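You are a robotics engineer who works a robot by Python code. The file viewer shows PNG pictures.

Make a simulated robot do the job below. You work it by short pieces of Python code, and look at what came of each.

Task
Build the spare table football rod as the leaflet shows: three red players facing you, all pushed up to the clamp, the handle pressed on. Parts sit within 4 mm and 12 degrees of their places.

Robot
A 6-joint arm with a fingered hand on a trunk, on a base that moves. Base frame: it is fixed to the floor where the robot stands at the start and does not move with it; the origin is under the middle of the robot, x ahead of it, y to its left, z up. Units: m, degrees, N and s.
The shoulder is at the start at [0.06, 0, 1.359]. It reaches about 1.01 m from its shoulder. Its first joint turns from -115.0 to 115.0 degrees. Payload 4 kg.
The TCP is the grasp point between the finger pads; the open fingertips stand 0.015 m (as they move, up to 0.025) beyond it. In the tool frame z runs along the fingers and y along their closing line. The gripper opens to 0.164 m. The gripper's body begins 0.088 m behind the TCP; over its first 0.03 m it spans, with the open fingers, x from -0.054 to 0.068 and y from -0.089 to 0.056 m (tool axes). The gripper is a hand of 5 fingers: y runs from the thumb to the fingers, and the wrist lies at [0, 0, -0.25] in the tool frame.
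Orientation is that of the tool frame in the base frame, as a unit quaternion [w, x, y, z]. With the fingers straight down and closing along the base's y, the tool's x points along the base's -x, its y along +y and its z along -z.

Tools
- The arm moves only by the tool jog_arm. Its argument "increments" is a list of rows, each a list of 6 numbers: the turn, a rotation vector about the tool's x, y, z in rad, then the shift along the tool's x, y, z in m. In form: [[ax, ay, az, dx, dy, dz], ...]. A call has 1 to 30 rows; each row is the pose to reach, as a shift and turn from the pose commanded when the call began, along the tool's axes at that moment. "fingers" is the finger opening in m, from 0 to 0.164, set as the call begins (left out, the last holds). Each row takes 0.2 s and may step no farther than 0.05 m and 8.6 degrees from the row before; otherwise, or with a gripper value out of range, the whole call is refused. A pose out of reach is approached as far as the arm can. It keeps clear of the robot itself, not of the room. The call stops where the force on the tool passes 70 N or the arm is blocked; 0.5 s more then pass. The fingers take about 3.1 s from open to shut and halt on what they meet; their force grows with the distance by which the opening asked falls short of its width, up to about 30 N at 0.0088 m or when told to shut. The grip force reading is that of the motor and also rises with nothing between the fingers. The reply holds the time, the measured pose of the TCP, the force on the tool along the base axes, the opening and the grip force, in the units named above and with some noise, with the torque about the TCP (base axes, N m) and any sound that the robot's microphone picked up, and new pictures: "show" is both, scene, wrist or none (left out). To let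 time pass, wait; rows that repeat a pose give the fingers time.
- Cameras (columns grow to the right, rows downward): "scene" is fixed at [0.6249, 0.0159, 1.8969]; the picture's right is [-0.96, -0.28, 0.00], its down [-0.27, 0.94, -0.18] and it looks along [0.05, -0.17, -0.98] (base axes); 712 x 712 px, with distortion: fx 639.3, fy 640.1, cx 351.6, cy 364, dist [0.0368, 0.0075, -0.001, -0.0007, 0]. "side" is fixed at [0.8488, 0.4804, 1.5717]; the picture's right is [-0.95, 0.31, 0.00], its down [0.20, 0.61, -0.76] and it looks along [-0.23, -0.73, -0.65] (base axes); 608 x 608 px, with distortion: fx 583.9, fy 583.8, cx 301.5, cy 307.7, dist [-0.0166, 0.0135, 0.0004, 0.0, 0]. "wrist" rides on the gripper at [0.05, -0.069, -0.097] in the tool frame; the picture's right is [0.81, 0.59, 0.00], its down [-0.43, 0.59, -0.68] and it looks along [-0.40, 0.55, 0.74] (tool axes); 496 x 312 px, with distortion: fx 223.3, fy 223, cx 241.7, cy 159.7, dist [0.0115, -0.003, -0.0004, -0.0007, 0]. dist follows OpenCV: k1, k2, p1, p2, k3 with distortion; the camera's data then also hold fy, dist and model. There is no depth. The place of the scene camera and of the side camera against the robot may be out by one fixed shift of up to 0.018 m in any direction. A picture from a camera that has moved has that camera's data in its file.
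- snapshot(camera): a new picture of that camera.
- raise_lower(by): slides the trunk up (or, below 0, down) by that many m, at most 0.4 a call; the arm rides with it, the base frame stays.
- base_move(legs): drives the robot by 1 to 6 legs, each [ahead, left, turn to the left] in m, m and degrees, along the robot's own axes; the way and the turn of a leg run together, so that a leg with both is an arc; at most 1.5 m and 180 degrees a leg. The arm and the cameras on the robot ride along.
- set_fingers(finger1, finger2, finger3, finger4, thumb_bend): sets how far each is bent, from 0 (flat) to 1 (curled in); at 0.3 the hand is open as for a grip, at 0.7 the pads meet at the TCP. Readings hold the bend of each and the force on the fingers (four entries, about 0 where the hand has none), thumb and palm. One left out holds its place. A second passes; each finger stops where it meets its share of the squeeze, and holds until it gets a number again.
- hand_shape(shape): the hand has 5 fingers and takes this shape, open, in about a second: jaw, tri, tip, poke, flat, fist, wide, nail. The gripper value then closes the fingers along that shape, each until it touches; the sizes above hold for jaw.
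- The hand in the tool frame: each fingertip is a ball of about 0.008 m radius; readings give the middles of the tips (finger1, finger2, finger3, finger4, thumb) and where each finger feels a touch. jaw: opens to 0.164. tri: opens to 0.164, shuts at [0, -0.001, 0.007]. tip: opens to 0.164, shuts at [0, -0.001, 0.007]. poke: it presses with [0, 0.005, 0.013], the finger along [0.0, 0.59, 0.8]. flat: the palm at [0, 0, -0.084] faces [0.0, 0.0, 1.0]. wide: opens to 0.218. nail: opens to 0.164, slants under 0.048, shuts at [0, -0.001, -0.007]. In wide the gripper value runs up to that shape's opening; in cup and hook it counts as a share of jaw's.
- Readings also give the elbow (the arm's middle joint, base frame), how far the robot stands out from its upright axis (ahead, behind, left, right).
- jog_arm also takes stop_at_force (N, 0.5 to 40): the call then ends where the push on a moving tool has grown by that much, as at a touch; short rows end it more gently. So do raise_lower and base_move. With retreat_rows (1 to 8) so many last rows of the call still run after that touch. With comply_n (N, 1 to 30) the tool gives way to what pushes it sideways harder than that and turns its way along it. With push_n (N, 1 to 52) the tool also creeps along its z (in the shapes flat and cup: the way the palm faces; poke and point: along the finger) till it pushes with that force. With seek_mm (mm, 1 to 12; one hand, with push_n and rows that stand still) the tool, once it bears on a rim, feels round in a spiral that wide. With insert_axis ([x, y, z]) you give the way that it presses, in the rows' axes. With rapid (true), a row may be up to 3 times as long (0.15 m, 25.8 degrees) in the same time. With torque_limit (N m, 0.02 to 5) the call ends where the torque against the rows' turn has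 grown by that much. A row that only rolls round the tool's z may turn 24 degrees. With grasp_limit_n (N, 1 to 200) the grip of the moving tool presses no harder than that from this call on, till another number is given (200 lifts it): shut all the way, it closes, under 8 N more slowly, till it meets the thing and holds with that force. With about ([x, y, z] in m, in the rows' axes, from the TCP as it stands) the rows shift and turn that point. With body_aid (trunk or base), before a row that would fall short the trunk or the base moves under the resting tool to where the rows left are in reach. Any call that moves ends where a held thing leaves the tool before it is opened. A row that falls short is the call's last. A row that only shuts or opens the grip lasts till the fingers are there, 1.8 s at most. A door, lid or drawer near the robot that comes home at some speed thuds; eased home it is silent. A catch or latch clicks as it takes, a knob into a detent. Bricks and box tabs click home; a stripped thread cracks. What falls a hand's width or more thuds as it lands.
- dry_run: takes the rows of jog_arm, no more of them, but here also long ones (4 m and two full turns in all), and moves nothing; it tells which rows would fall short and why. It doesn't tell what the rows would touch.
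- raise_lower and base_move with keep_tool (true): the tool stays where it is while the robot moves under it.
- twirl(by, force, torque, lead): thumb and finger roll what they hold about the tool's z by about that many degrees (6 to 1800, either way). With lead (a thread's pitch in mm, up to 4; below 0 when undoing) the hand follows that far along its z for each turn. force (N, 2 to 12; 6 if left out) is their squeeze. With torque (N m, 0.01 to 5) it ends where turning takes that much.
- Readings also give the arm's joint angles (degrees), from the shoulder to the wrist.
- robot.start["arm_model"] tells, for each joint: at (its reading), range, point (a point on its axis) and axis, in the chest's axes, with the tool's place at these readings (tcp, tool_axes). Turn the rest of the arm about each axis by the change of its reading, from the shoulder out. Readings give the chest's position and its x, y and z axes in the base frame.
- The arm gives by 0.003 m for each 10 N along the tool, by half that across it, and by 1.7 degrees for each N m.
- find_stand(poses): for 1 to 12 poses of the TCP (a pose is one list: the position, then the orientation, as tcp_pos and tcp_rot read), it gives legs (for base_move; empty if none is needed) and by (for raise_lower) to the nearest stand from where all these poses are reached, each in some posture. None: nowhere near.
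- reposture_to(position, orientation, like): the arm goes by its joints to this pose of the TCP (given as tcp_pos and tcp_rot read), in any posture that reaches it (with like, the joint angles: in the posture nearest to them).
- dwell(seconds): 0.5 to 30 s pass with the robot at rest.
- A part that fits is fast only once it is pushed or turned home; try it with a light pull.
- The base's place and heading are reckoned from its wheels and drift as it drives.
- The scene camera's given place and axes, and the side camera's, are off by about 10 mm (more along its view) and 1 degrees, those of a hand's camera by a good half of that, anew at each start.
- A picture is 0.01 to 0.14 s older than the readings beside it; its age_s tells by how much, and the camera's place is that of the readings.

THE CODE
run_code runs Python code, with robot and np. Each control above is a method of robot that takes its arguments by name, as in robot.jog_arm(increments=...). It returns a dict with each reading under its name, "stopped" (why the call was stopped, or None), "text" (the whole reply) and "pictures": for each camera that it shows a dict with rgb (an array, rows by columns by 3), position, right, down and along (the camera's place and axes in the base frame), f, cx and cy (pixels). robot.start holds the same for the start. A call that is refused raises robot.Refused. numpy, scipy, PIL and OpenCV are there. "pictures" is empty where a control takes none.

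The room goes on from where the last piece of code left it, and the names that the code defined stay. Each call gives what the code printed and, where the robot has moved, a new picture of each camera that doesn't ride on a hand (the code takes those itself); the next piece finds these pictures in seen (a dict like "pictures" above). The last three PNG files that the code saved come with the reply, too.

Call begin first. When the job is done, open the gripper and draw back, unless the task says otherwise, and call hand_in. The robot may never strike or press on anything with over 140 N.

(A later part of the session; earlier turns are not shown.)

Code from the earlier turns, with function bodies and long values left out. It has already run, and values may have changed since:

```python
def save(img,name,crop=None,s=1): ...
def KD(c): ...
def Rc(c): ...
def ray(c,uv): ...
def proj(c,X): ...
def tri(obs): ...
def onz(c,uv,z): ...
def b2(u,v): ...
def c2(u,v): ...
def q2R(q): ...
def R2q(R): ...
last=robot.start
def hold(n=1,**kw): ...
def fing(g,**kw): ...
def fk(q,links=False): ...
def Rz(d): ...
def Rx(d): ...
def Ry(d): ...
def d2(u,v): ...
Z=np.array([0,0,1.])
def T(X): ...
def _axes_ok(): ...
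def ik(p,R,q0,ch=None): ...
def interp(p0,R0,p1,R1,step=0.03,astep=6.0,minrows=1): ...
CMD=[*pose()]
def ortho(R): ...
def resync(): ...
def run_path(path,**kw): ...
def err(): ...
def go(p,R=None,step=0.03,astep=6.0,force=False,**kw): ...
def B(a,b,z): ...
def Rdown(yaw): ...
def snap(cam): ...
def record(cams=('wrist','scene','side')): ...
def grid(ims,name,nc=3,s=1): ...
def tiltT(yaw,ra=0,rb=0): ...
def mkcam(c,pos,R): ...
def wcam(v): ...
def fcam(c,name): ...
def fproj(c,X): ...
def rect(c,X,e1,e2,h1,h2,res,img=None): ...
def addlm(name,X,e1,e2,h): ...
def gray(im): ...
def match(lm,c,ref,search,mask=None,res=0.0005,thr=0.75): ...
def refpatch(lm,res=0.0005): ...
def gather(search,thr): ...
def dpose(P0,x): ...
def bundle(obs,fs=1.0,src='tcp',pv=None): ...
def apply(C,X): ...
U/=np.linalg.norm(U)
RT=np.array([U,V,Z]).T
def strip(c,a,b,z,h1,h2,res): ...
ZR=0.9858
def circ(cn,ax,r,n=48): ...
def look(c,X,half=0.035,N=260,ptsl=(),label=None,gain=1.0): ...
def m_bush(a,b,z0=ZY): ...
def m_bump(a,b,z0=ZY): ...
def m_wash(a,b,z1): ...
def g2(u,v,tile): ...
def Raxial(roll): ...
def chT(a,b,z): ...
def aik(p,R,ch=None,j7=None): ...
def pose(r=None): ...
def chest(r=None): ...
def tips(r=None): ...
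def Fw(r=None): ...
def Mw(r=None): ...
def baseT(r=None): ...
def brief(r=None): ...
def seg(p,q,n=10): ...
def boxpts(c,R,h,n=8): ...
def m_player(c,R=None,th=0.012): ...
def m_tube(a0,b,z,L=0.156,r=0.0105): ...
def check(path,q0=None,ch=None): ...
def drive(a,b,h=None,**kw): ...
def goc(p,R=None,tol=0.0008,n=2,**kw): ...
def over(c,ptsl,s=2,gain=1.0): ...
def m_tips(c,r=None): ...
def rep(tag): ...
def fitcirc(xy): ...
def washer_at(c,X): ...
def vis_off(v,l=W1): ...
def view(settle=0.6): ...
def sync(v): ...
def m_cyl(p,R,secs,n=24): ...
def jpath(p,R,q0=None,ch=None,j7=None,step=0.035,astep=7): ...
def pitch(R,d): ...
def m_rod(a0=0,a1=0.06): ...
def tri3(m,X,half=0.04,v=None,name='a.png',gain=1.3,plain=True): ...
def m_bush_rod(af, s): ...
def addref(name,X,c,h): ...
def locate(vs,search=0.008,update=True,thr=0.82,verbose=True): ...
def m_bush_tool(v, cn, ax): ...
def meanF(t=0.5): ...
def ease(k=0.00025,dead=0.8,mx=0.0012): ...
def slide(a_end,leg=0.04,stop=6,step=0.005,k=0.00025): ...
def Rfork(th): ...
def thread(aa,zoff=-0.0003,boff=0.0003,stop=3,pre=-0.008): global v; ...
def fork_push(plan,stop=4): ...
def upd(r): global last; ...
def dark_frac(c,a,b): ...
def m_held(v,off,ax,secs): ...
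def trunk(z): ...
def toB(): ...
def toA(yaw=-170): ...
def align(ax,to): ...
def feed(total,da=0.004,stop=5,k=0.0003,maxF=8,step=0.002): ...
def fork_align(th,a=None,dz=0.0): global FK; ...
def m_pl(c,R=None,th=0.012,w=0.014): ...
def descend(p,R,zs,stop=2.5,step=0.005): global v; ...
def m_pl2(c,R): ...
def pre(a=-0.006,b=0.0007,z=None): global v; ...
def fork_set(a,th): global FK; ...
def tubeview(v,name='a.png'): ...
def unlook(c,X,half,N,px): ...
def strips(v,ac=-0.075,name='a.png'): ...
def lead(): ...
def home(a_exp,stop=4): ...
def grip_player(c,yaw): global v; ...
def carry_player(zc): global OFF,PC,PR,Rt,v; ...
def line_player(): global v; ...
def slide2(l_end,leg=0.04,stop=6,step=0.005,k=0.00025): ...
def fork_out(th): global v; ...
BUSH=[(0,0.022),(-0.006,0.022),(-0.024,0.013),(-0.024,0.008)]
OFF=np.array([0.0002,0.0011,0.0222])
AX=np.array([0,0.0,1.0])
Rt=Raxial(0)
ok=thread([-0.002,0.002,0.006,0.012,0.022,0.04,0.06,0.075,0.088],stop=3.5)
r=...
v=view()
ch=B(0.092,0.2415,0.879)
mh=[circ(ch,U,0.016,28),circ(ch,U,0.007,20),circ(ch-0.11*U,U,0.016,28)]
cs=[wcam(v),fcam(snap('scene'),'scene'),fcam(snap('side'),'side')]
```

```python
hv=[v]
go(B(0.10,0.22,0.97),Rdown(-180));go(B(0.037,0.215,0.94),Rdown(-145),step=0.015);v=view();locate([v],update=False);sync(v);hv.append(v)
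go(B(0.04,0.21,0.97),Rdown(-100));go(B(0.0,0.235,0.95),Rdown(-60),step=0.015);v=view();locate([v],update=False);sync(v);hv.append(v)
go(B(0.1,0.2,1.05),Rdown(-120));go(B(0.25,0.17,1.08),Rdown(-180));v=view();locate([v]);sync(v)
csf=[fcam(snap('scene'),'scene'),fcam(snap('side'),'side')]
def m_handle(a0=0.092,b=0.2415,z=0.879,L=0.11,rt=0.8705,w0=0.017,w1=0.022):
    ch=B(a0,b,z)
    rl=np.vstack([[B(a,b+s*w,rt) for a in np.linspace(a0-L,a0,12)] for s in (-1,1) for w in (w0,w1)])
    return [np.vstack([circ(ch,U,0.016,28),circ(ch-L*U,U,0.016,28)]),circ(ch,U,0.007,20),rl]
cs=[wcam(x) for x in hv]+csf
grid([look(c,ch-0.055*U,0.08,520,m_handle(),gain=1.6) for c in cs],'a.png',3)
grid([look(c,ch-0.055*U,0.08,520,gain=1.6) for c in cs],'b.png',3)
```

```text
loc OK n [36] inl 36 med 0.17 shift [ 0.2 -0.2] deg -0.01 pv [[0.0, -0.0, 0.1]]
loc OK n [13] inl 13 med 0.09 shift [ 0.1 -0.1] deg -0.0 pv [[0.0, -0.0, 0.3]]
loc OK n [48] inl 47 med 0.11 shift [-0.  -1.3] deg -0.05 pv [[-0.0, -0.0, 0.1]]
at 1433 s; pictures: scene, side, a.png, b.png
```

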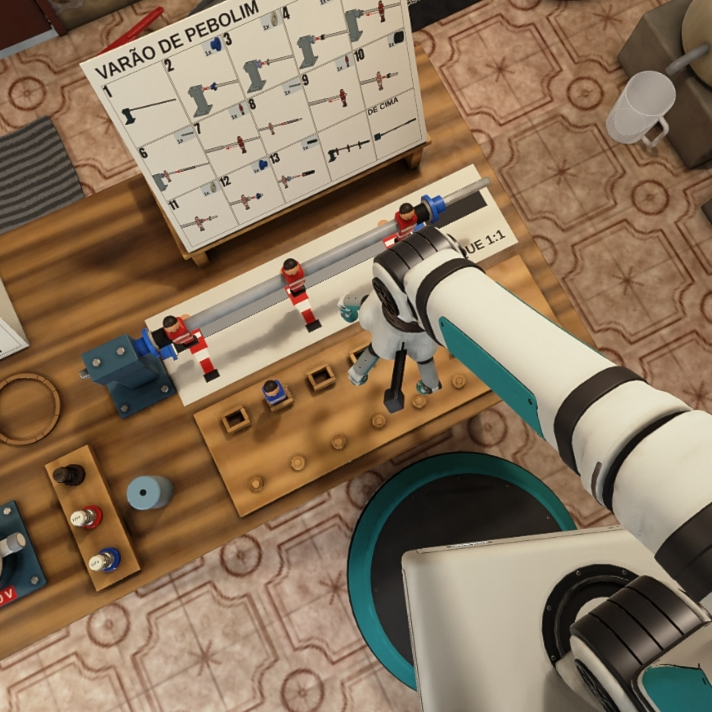

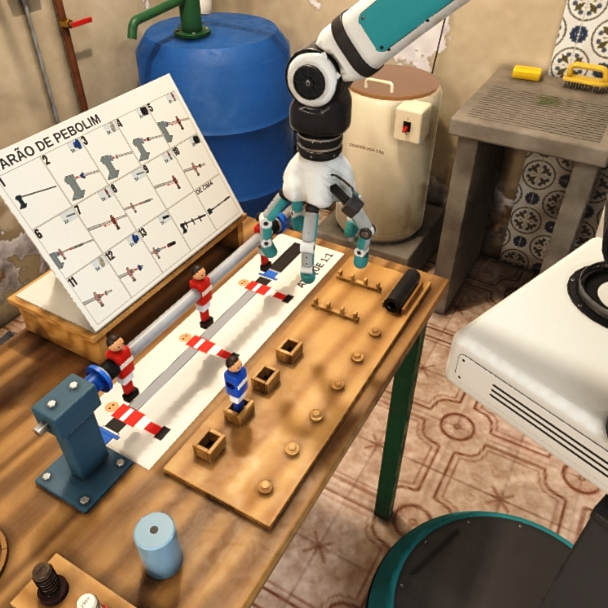

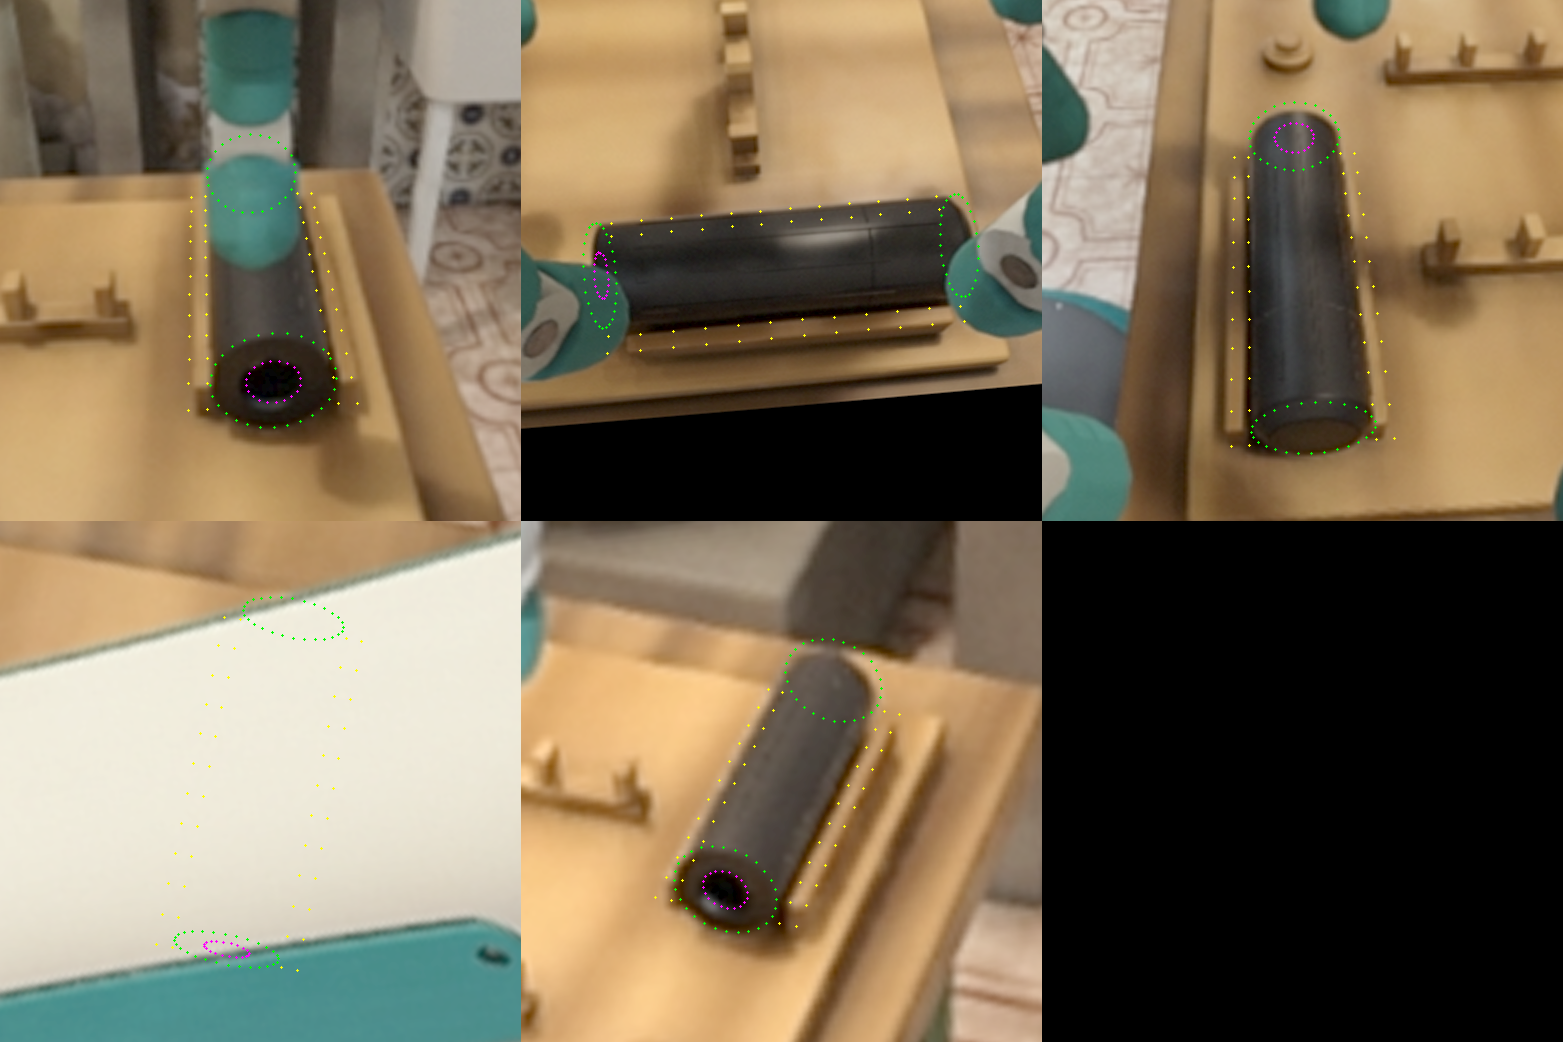

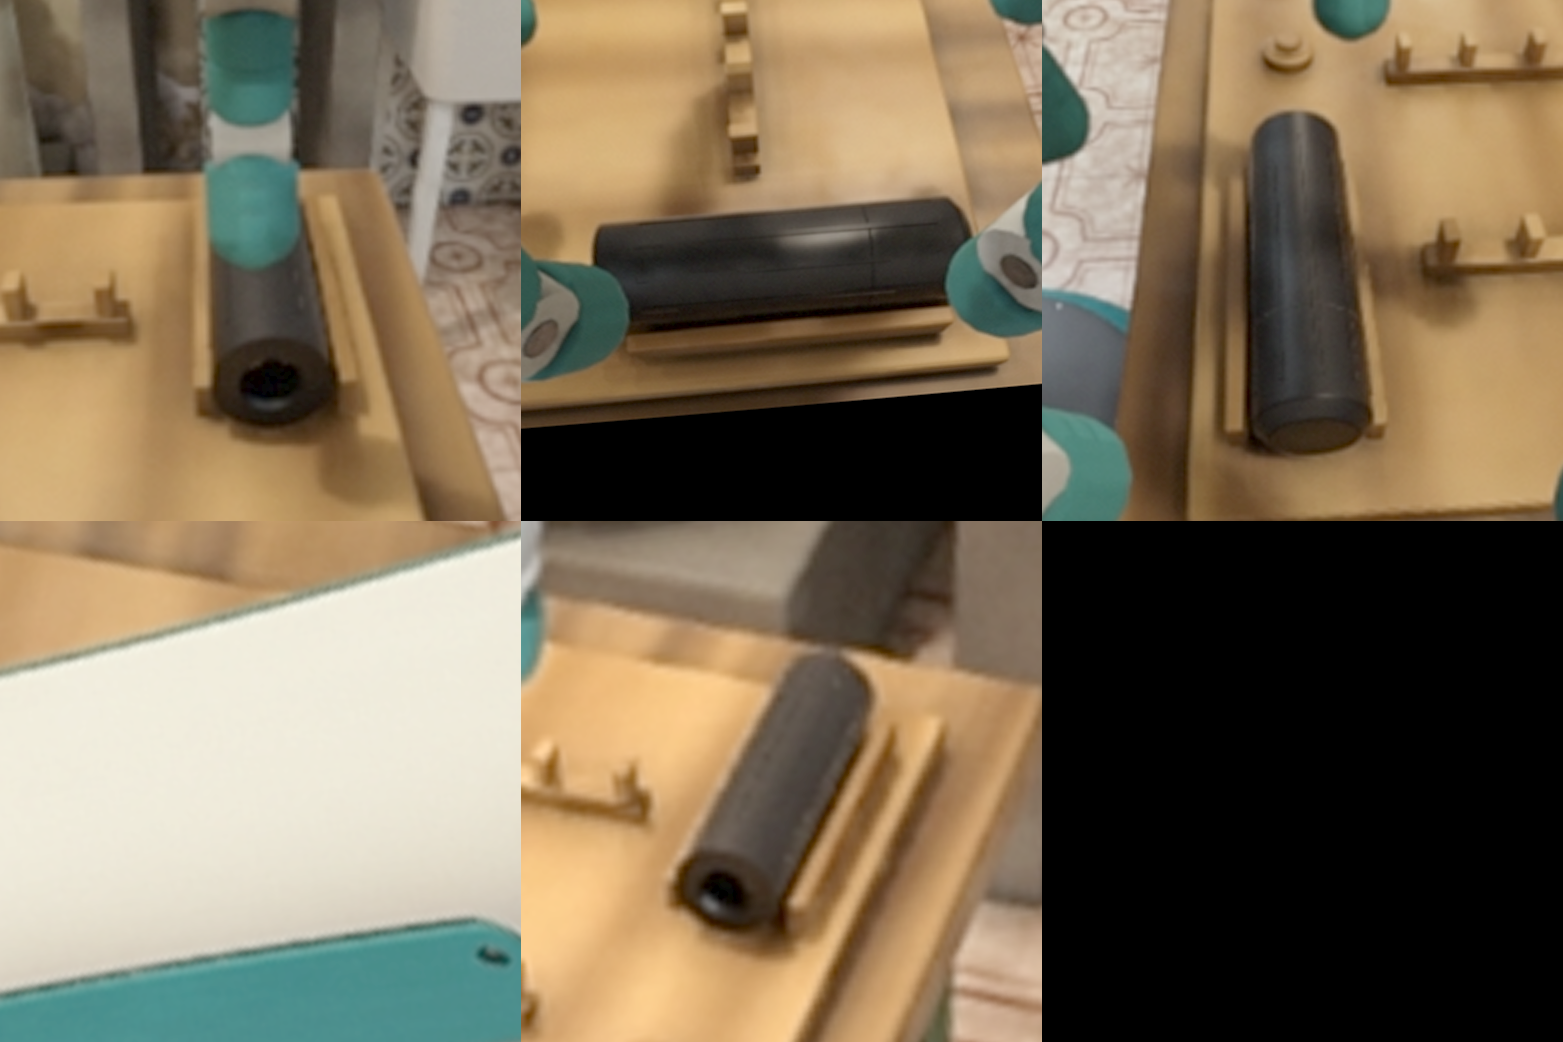

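```python
Xc=ch-0.055*U
def ray(c,px,X=Xc,half=0.08,N=520):
    d=X-c['position'];d/=np.linalg.norm(d);e1=np.cross(d,Z);e1=e1/np.linalg.norm(e1) if np.linalg.norm(e1)>0.05 else -U
    e1=e1-d*(e1@d);e1/=np.linalg.norm(e1);e2=np.cross(d,e1);res=half/(N//2)
    q=X+(px[0]-N//2)*res*e1+(px[1]-N//2)*res*e2-c['position'];return c['position'],q/np.linalg.norm(q)
def inter(rs):
    A=sum(np.eye(3)-np.outer(d,d) for o,d in rs);b=sum((np.eye(3)-np.outer(d,d))@o for o,d in rs);X=np.linalg.solve(A,b)
    return T(X),[round(np.linalg.norm(np.cross(X-o,d))*1e3,1) for o,d in rs]
print('bore',inter([ray(cs[0],(271,382)),ray(cs[4],(202,370))]))
print('rim top',inter([ray(cs[0],(273,338)),ray(cs[2],(254,112))]))
print('rail front',inter([ray(cs[0],(357,381)),ray(cs[4],(283,387)),ray(cs[1],(106,350)),ray(cs[2],(190,178))]))
print('rail rear',inter([ray(cs[1],(429,322)),ray(cs[2],(183,430)),ray(cs[4],(373,207))]))
# silhouettes in view 2: tangent planes
for px in [(130,222),(400,199)]:
    o,d=ray(cs[1],px);print(T(o),RT.T@d)
grid([look(c,ch-0.055*U,0.08,520,m_handle(a0=0.0905,b=0.2412,z=0.8768,L=0.109),gain=1.6) for c in cs[:3]+cs[4:]],'a.png',2)
```

```text
bore (array([0.0919, 0.241 , 0.8785]), [np.float64(0.3), np.float64(0.3)])
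rim top (array([0.0904, 0.2411, 0.8921]), [np.float64(0.4), np.float64(0.4)])
rail front (array([0.0841, 0.264 , 0.8705]), [np.float64(0.8), np.float64(0.7), np.float64(1.9), np.float64(1.9)])
rail rear (array([-0.0131,  0.264 ,  0.8695]), [np.float64(1.1), np.float64(1.2), np.float64(1.0)])
[0.0426 0.3039 1.0328] [ 0.1939 -0.4484 -0.8725]
[0.0426 0.3039 1.0328] [-0.2903 -0.4393 -0.8501]
at 1433 s; pictures: a.png
```

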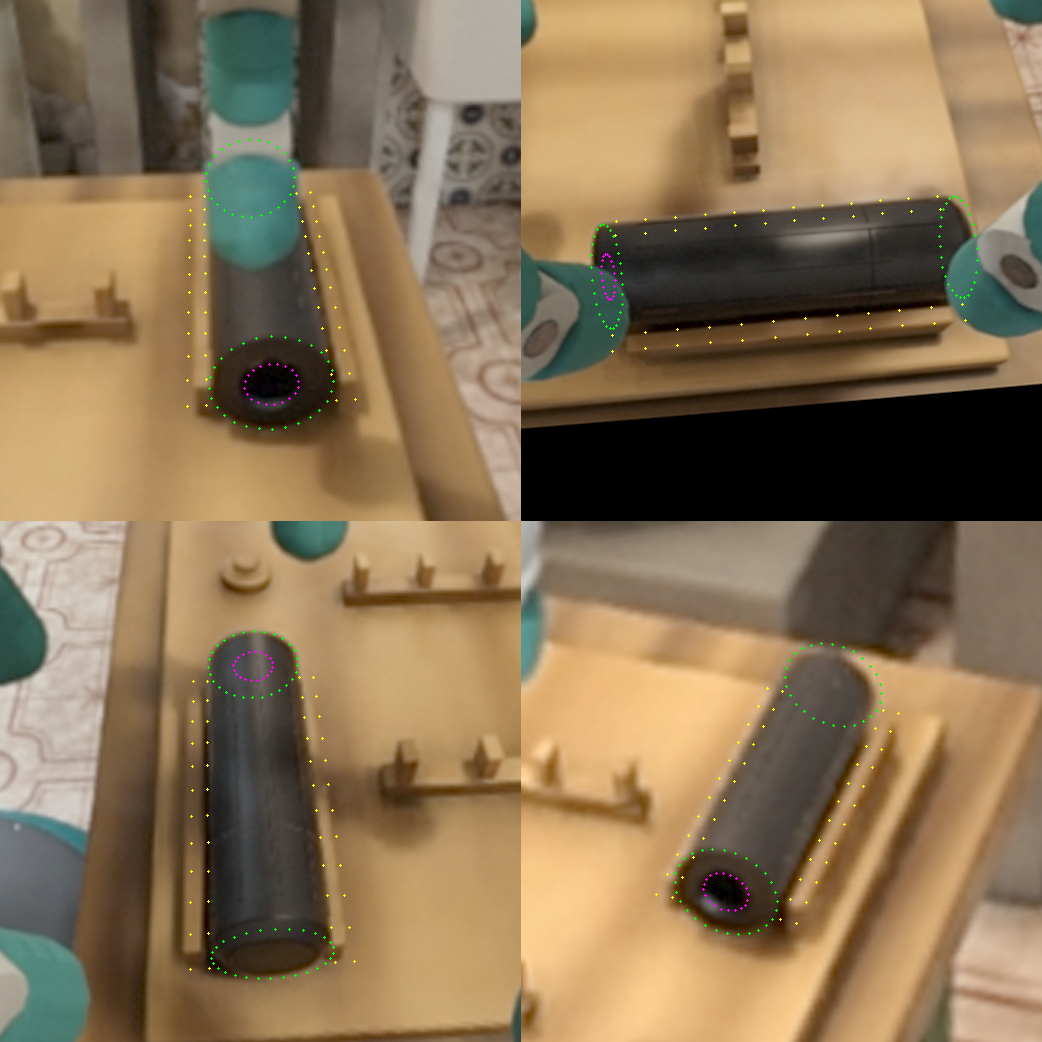

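```python
upd(robot.hand_shape(shape='tri'));resync();fing(0.05);hold(3)
v=view();locate([v]);sync(v)
Rg=Rdown(-180);chm=B(0.034,0.2413,0.8768);pg=B(0.034,0.2413-0.0024,0.8872)
go(B(0.04,0.235,1.0),Rg);go(pg+0.06*Z,Rg,step=0.012);v=view();locate([v],update=False);sync(v)
ok=descend(pg,Rg,[0.03,0.012,0.004,0.0]);print(ok,meanF())
print(np.array(last['fingertips']))
mh=m_handle(a0=0.091,b=0.2413,z=0.8768,L=0.109)
cs=tri3(mh,chm,half=0.075,v=v,gain=1.6)
```

```text
loc OK n [51] inl 51 med 0.1 shift [-0.1  0.1] deg 0.03 pv [[-0.0, 0.0, -0.0]]
loc OK n [10] inl 10 med 0.09 shift [-0.7  0.8] deg 0.0 pv [[-0.1, 0.1, 0.2]]
0.03 [0.0335 0.2367 0.9175] [0.1, 0.0, 0.0, 0.1, 0.1, 0.1]
0.012 [0.035  0.2389 0.8987] [0.0, 0.1, 0.0, 0.1, 0.0, 0.1]
0.004 [0.0336 0.2381 0.8917] [0.1, 0.0, 0.0, 0.1, 0.0, 0.0]
0.0 [0.0343 0.2381 0.8871] [0.1, 0.0, 0.0, 0.0, 0.1, 0.1]
True [ 0.377  -0.1561 -0.16  ]
[[ 0.1128 -0.0363 -0.0115]
 [ 0.019   0.027   0.0069]
 [-0.0186  0.0267  0.0062]
 [-0.1109 -0.0363 -0.0092]
 [ 0.0006 -0.0334  0.0072]]
at 1449 s; pictures: scene, side, a.png
```

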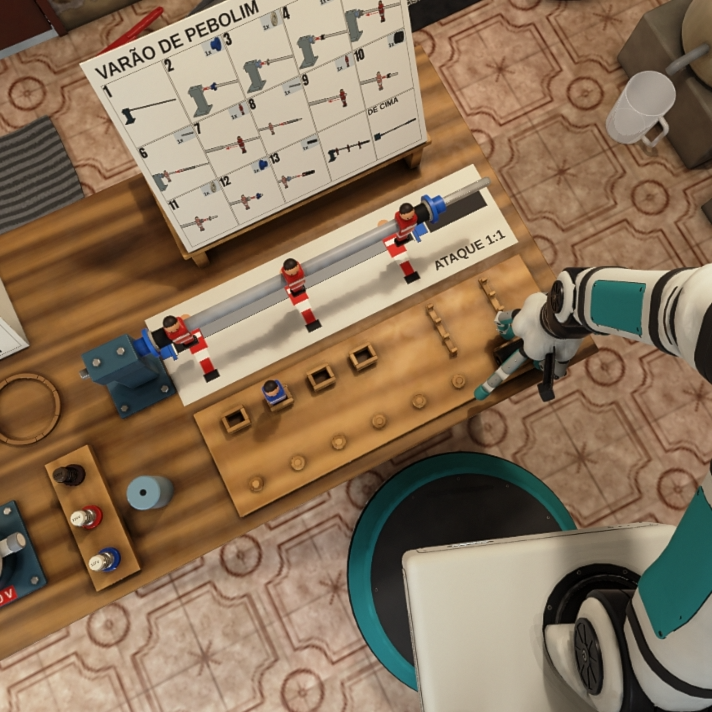

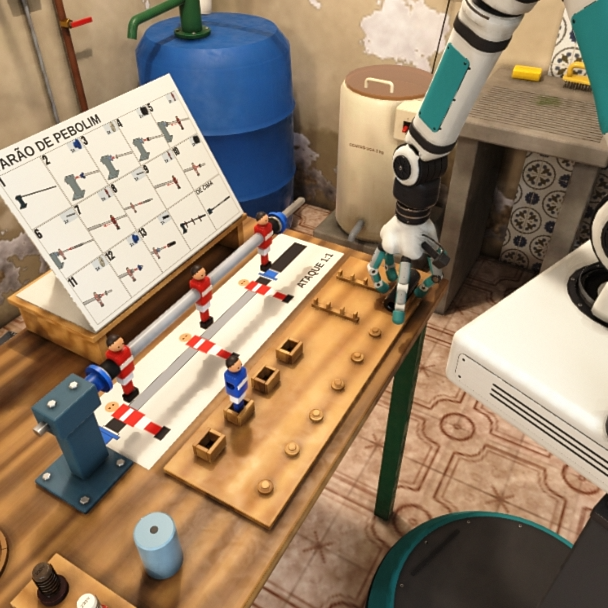

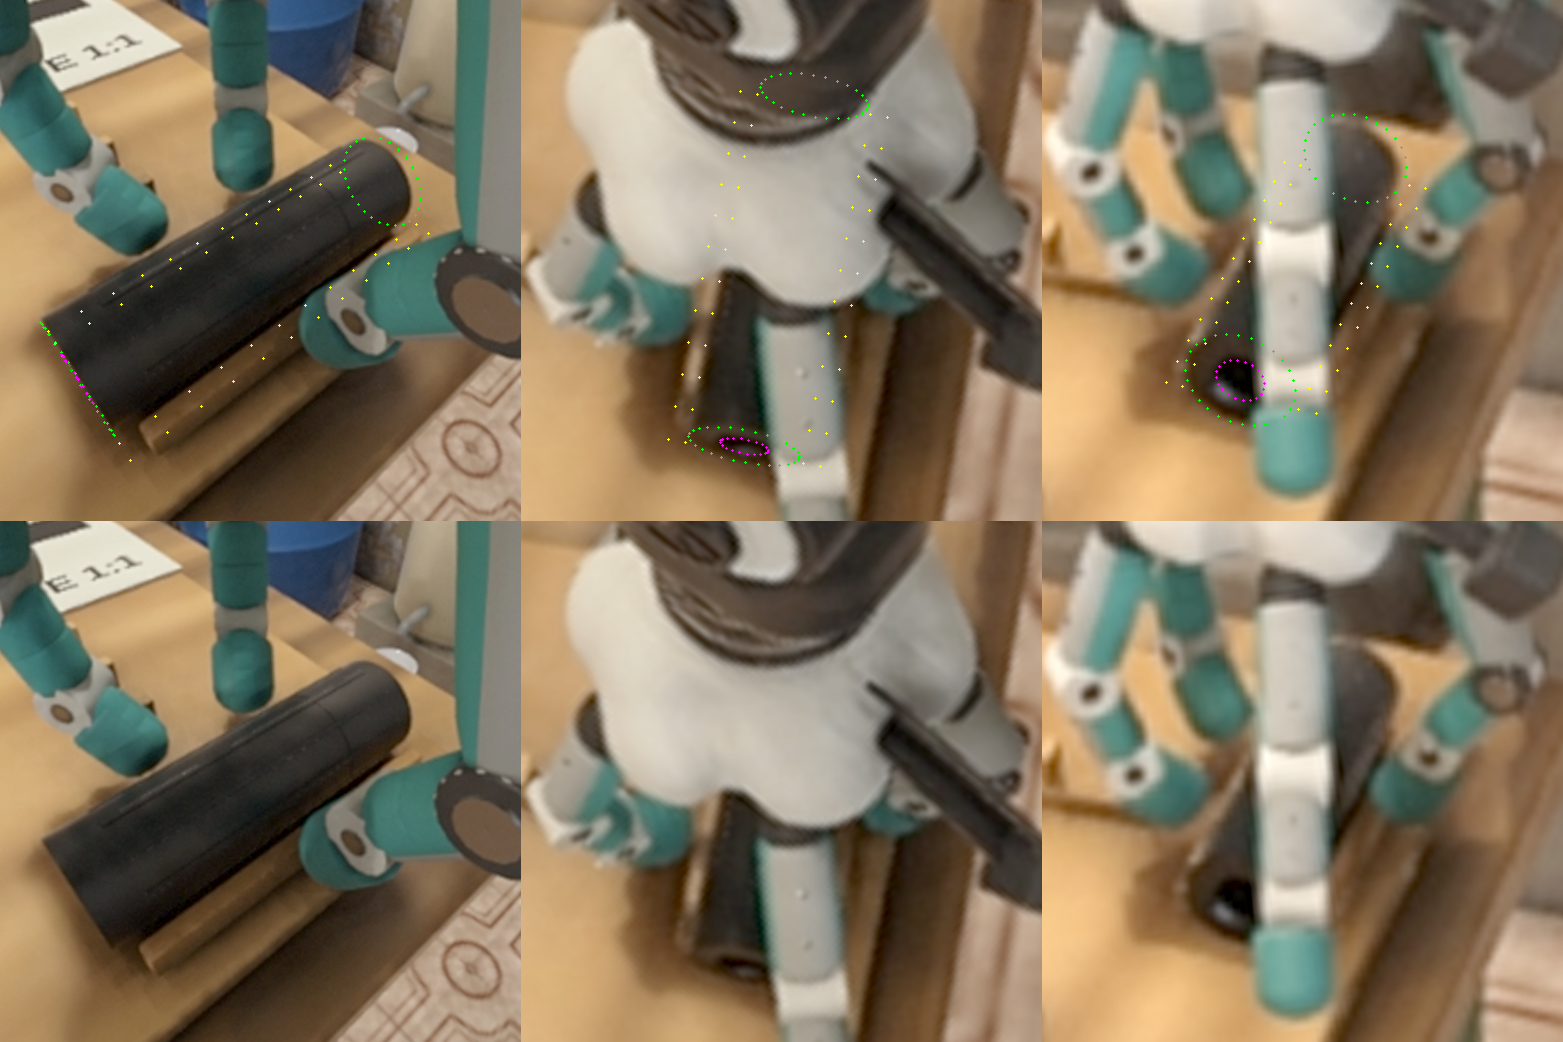

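```python
fing(0.038);hold(3);print(np.array(last['fingertips']),last['finger forces'])
r=go(CMD[0]-0.003*Z,step=0.0007,stop_at_force=2);brief();v=view();sync(v);print(T(v['p']),meanF(),last['finger forces'],last.get('touch'))
if r['stopped'] or max(last['finger forces'])>0.4: go(CMD[0]+0.0008*Z);v=view();sync(v);print(T(v['p']))
hold(8,fingers=0.0,grasp_limit_n=12);hold(4);brief();print(np.array(last['fingertips']),last.get('touch'))
v=view();locate([v],update=False);sync(v);print(T(v['p']))
OFF=v['R'].T@(B(0.091,0.2413,0.8768)-v['p']);AX=v['R'].T@U;print(OFF,AX)
HAND=[(0,0.0155),(0,0.007),(-0.105,0.0155)]
a1=look(wcam(v),chm,0.075,520,m_held(v,OFF,AX,HAND),gain=1.6)
r=go(CMD[0]+0.012*Z,step=0.003,stop_at_force=5);brief();print(meanF(),Mw());v=view();sync(v)
cs=tri3(m_held(v,OFF,AX,HAND),chm+0.012*Z,half=0.075,v=v,gain=1.6);print(np.array(last['fingertips']),last.get('touch'))
```

```text
[[ 0.1128 -0.037  -0.0104]
 [ 0.0158  0.0223  0.0065]
 [-0.0159  0.021   0.0066]
 [-0.1128 -0.0366 -0.0111]
 [-0.0002 -0.0276  0.0072]] [0.1, 0.2, 0.0, 0.0, 0.0, 0.1]
STOPPED stopped in row 4: the force on the tool changed by as much as was asked; the commanded pose now lies on the row's line, as far along as the tool got
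t 1452.5 T [0.033  0.2374 0.8881] F [ 1.3 -0.8  1.2] M [-0.04  0.02  0.02] gap 0.0382 grip 0.0 ff [0.0, 0.2, 1.6, 0.0, 0.1, 0.0] stop stopped in row 4: the force on the tool changed by as much as was asked; the commanded pose now lies on the row's line, as far along as the tool got
[0.0327 0.2379 0.8869] [ 0.5346 -0.1695  2.08  ] [0.0, 0.2, 2.3, 0.1, 0.1, 0.0] [None, None, [-0.0182, 0.0189, 0.0156], None, None]
[0.0326 0.2383 0.8872]
t 1457.9 T [0.0334 0.2378 0.8874] F [0.3 0.2 0.6] M [ 0.    0.04 -0.05] gap 0.0294 grip 12.2 ff [0.0, 5.6, 5.1, 0.1, 11.7, 0.0] stop None
[[ 0.0928 -0.0295  0.003 ]
 [ 0.0129  0.0181  0.0063]
 [-0.0131  0.0181  0.0056]
 [-0.0888 -0.0296  0.0044]
 [-0.0001 -0.0211  0.0067]] [None, [0.0127, 0.0134, 0.0083], [-0.0131, 0.0127, 0.0081], None, [-0.0003, -0.0164, 0.0073]]
loc OK n [5] inl 5 med 0.16 shift [-0.   0.3] deg -0.02 pv [[-0.0, 0.0, 0.3]]
[0.0335 0.2387 0.8879]
[ 0.0574 -0.0026  0.0114] [1.     0.0012 0.0042]
t 1459.8 T [0.0343 0.2393 0.9009] F [ 0.4 -0.5 -0.8] M [ 0.01  0.03 -0.01] gap 0.0287 grip 11.8 ff [0.0, 6.0, 5.0, 0.1, 11.7, 0.0] stop None
[ 0.4857 -0.1031 -0.79  ] [ 0.0205  0.009  -0.02  ]
[[ 0.0895 -0.029   0.0051]
 [ 0.0129  0.0181  0.0063]
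 [-0.0136  0.0181  0.0059]
 [-0.0888 -0.0296  0.0044]
 [ 0.0001 -0.0214  0.0068]] [None, [0.0126, 0.0121, 0.0075], [-0.0131, 0.0113, 0.0083], None, [-0.0002, -0.0171, 0.0079]]
at 1461 s; pictures: scene, side, a.png
```

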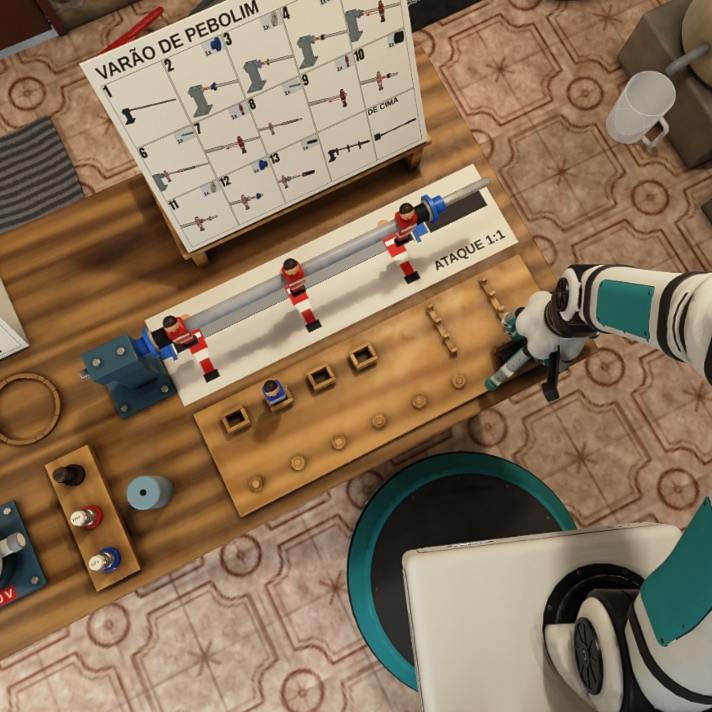

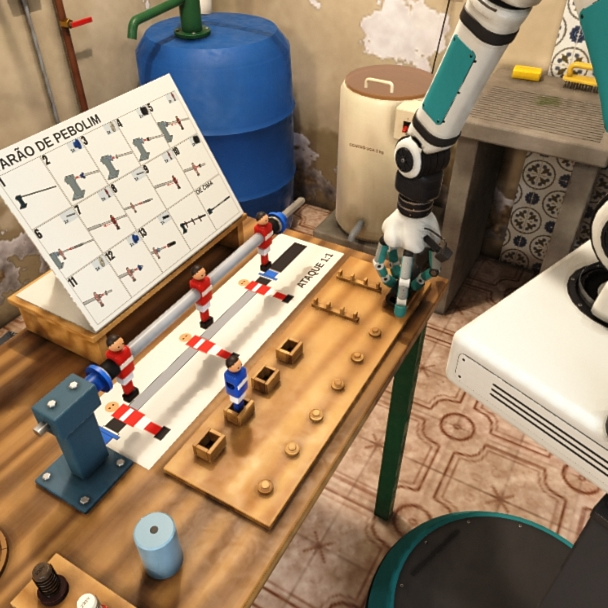

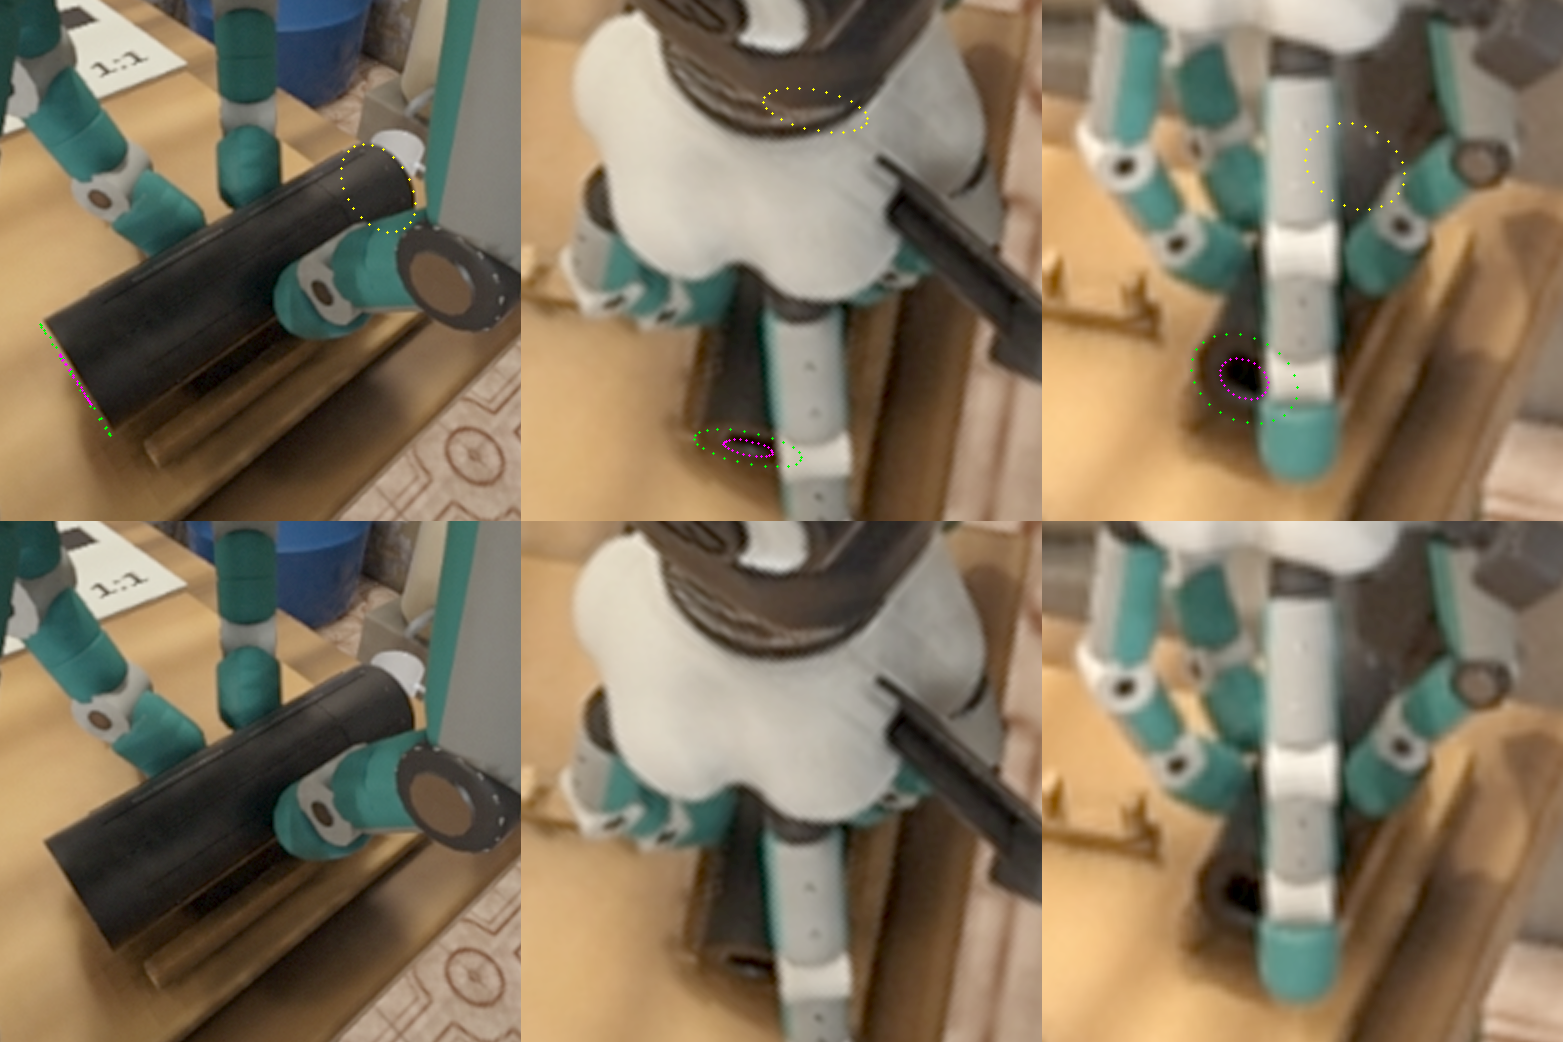

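```python
ims=[]
for i in range(3):
    v=view(3.0 if i else 0.5);print(last['finger_gap'],last['finger forces'],last.get('touch'))
    ims.append(look(wcam(v),v['p']+v['R']@np.array([0.01,0,0.011]),0.075,520,m_held(v,OFF,AX,HAND),gain=1.6))
grid(ims,'a.png',3)
```

```text
0.0286 [0.0, 5.9, 5.1, 0.0, 11.9, 0.0] [None, [0.012, 0.0121, 0.0086], [-0.0128, 0.012, 0.008], None, [0.0001, -0.0171, 0.0083]]
0.029 [0.0, 6.0, 5.5, 0.0, 12.3, 0.0] [None, [0.0127, 0.0116, 0.0078], [-0.0126, 0.0112, 0.0083], None, [0.0002, -0.0172, 0.0082]]
0.029 [0.0, 6.8, 5.0, 0.1, 12.8, 0.1] [None, [0.0141, 0.0119, 0.0076], [-0.013, 0.0125, 0.0078], None, [0.0003, -0.0166, 0.008]]
at 1467 s; pictures: scene, side, a.png
```

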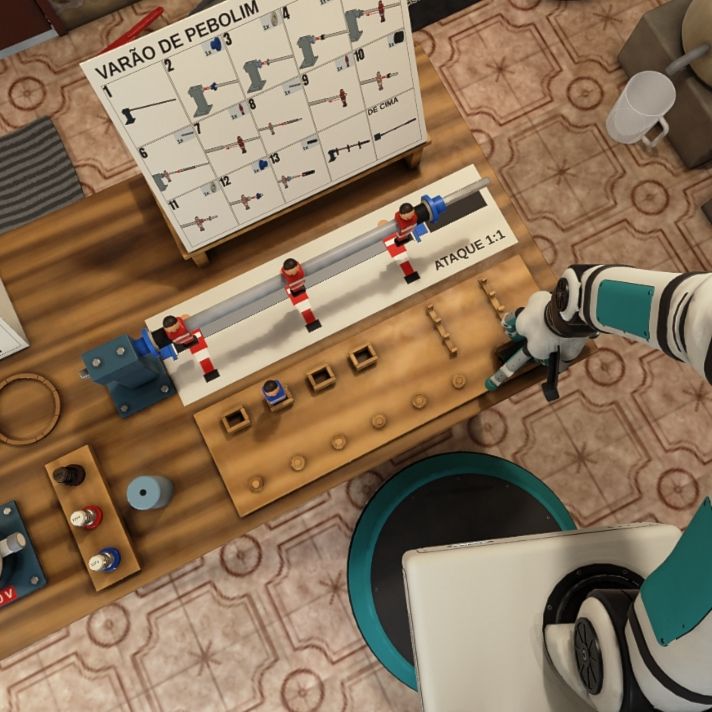

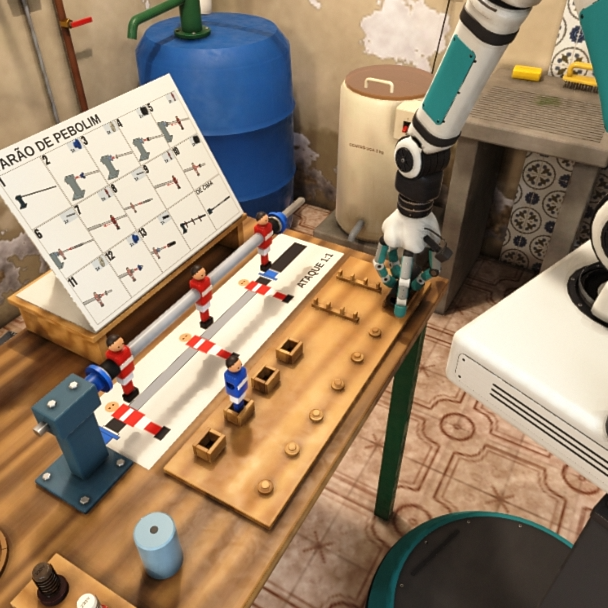

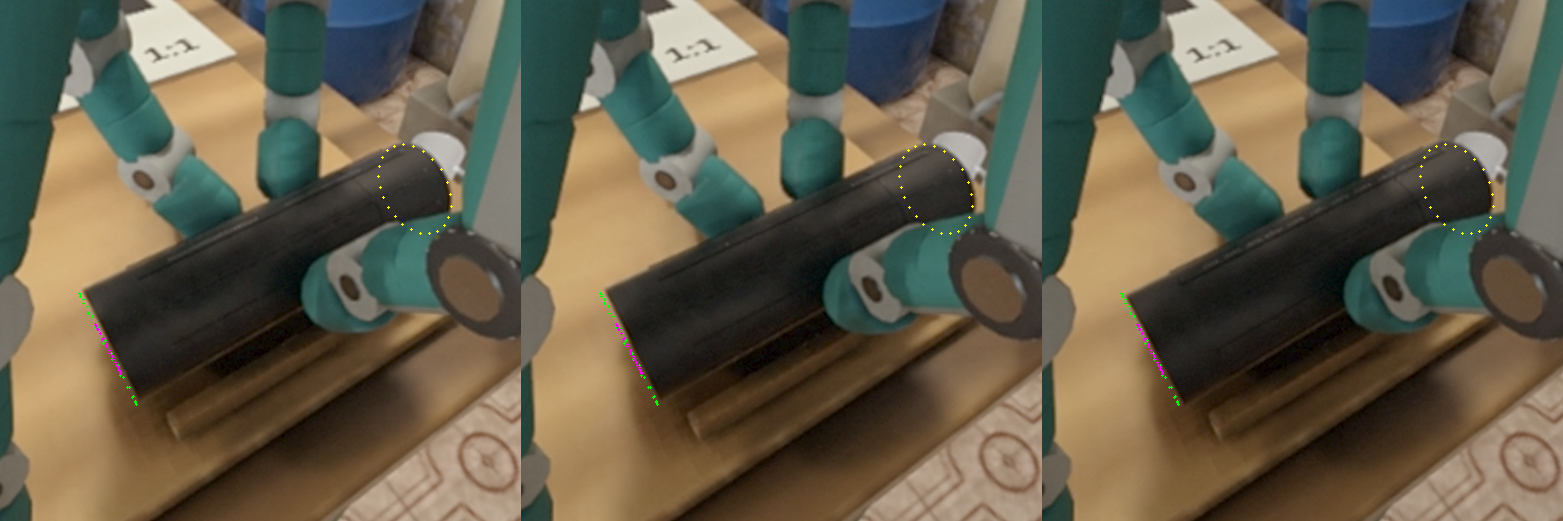

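```python
sync(v)
go(CMD[0]+0.04*Z,step=0.01)
pp=B(0.215,0.181,0.8878)
go(pp+0.05*Z,Rg,step=0.02)
r=go(pp+0.008*Z,Rg,step=0.006,stop_at_force=3);assert not r['stopped']
r=go(pp-0.003*Z,Rg,step=0.001,stop_at_force=2);brief()
v=view();locate([v],update=False);sync(v);print(T(v['p']),meanF(),last['finger forces'])
cs=tri3(m_held(v,OFF,AX,HAND),v['p']-0.01*Z,half=0.125,v=v,gain=1.4)
```

```text
STOPPED stopped in row 9: the force on the tool changed by as much as was asked; the commanded pose now lies on the row's line, as far along as the tool got
t 1475.8 T [0.2147 0.1796 0.8893] F [-0.1  0.8  0.1] M [0.02 0.02 0.  ] gap 0.0294 grip 12.2 ff [0.0, 6.6, 5.4, 0.0, 13.0, 0.1] stop stopped in row 9: the force on the tool changed by as much as was asked; the commanded pose now lies on the row's line, as far along as the tool got
loc OK n [22] inl 21 med 0.12 shift [-0.2  0.8] deg 0.01 pv [[-0.0, 0.1, -0.4]]
[0.2141 0.1805 0.8885] [-0.0411  0.3584  0.28  ] [0.1, 6.5, 5.4, 0.0, 13.0, 0.1]
at 1477 s; pictures: scene, side, a.png
```

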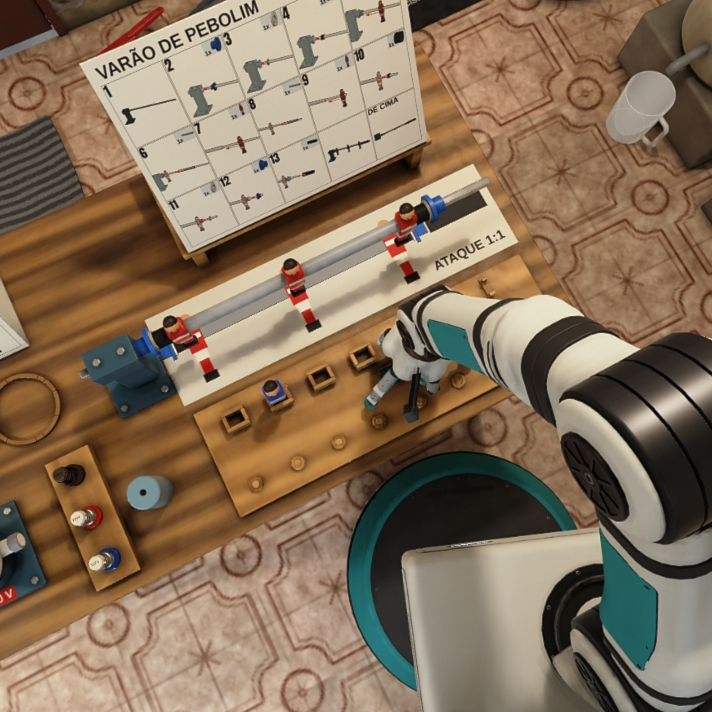

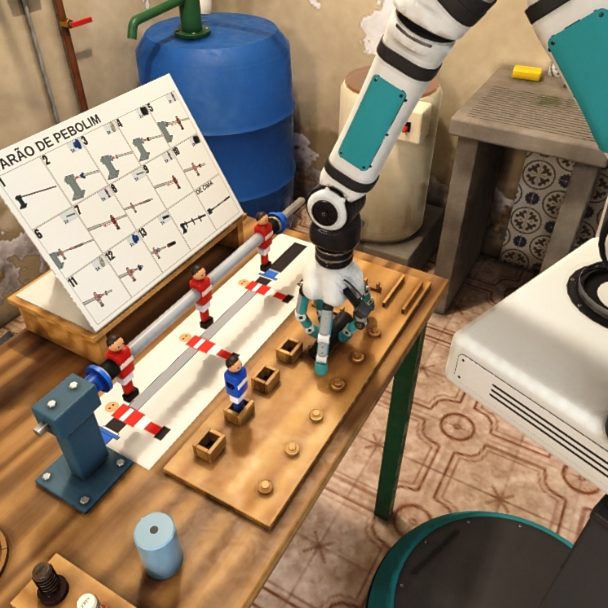

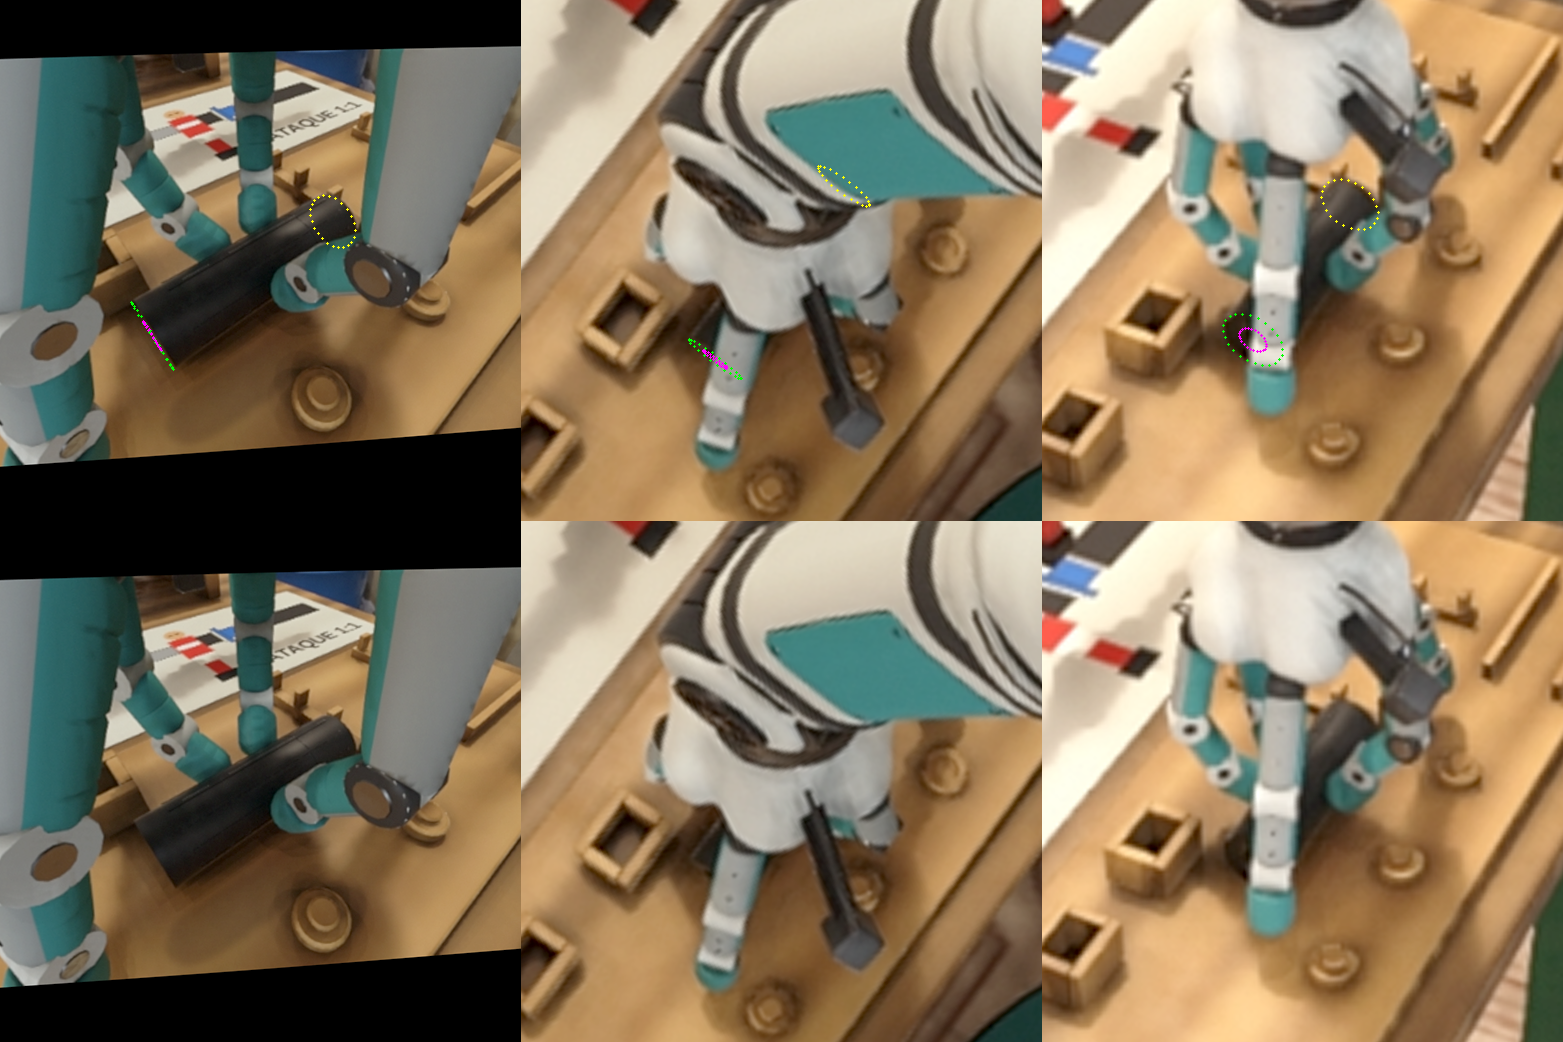

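```python
fing(0.037);brief()
r=go(CMD[0]-0.0055*Z+0.001*U,Rg,step=0.002,stop_at_force=2.5);brief()
hold(8,fingers=0.0,grasp_limit_n=14);hold(4);brief();print(np.array(last['fingertips']),last.get('touch'))
v=view();locate([v],update=False);sync(v);print(T(v['p']),meanF())
ft=np.array(last['fingertips']);yc=((ft[1,1]+ft[2,1])/2+ft[4,1])/2
OFF=np.array([0.0565,yc,v['p'][2]-0.8766]);AX=np.array([1.0,0,0]);print(OFF)
r=go(CMD[0]+0.03*Z,step=0.004,stop_at_force=5);brief();v=view();sync(v)
cs=tri3(m_held(v,OFF,AX,HAND),v['p']-0.005*Z,half=0.075,v=v,gain=1.6);print(np.array(last['fingertips']),last.get('touch'))
```

```text
t 1478.4 T [0.2147 0.1795 0.8892] F [ 1.4  0.3 -0.5] M [ 0.02 -0.01  0.01] gap 0.0373 grip 0.0 ff [0.0, 0.2, 0.0, 0.1, 0.0, 0.0] stop None
t 1479.5 T [0.2163 0.1783 0.8833] F [-0.2 -0.7  2. ] M [-0.01  0.05  0.02] gap 0.0361 grip 0.1 ff [0.0, 0.3, 0.5, 0.0, 0.6, 0.0] stop None
t 1482.5 T [0.2164 0.1781 0.8832] F [ 0.1 -0.7  0.9] M [-0.    0.01  0.02] gap 0.0337 grip 14.1 ff [0.0, 5.9, 7.1, 0.1, 12.4, 0.1] stop None
[[ 0.0888 -0.0289  0.0051]
 [ 0.0137  0.0189  0.0051]
 [-0.0132  0.0183  0.0064]
 [-0.0888 -0.0296  0.0044]
 [-0.0002 -0.0237  0.0059]] [None, [0.0126, 0.0129, 0.0068], [-0.0128, 0.0129, 0.0084], None, [-0.0008, -0.0193, 0.0077]]
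loc OK n [18] inl 18 med 0.1 shift [0.2 1. ] deg 0.03 pv [[0.0, 0.1, -1.0]]
[0.2163 0.1794 0.8828] [ 0.2705 -0.0809  1.01  ]
[ 0.0565 -0.0027  0.0062]
t 1485.7 T [0.215  0.1799 0.9125] F [-0.4 -0.2 -0.1] M [ 0.03 -0.01  0.  ] gap 0.0342 grip 14.1 ff [0.0, 5.9, 7.2, 0.0, 13.3, 0.1] stop None
[[ 0.0888 -0.0289  0.0051]
 [ 0.013   0.018   0.005 ]
 [-0.0143  0.018   0.0056]
 [-0.0888 -0.0296  0.0044]
 [-0.0003 -0.0234  0.0061]] [None, [0.013, 0.0127, 0.0073], [-0.0143, 0.0122, 0.0072], None, [0.0008, -0.0186, 0.0085]]
at 1486 s; pictures: scene, side, a.png
```

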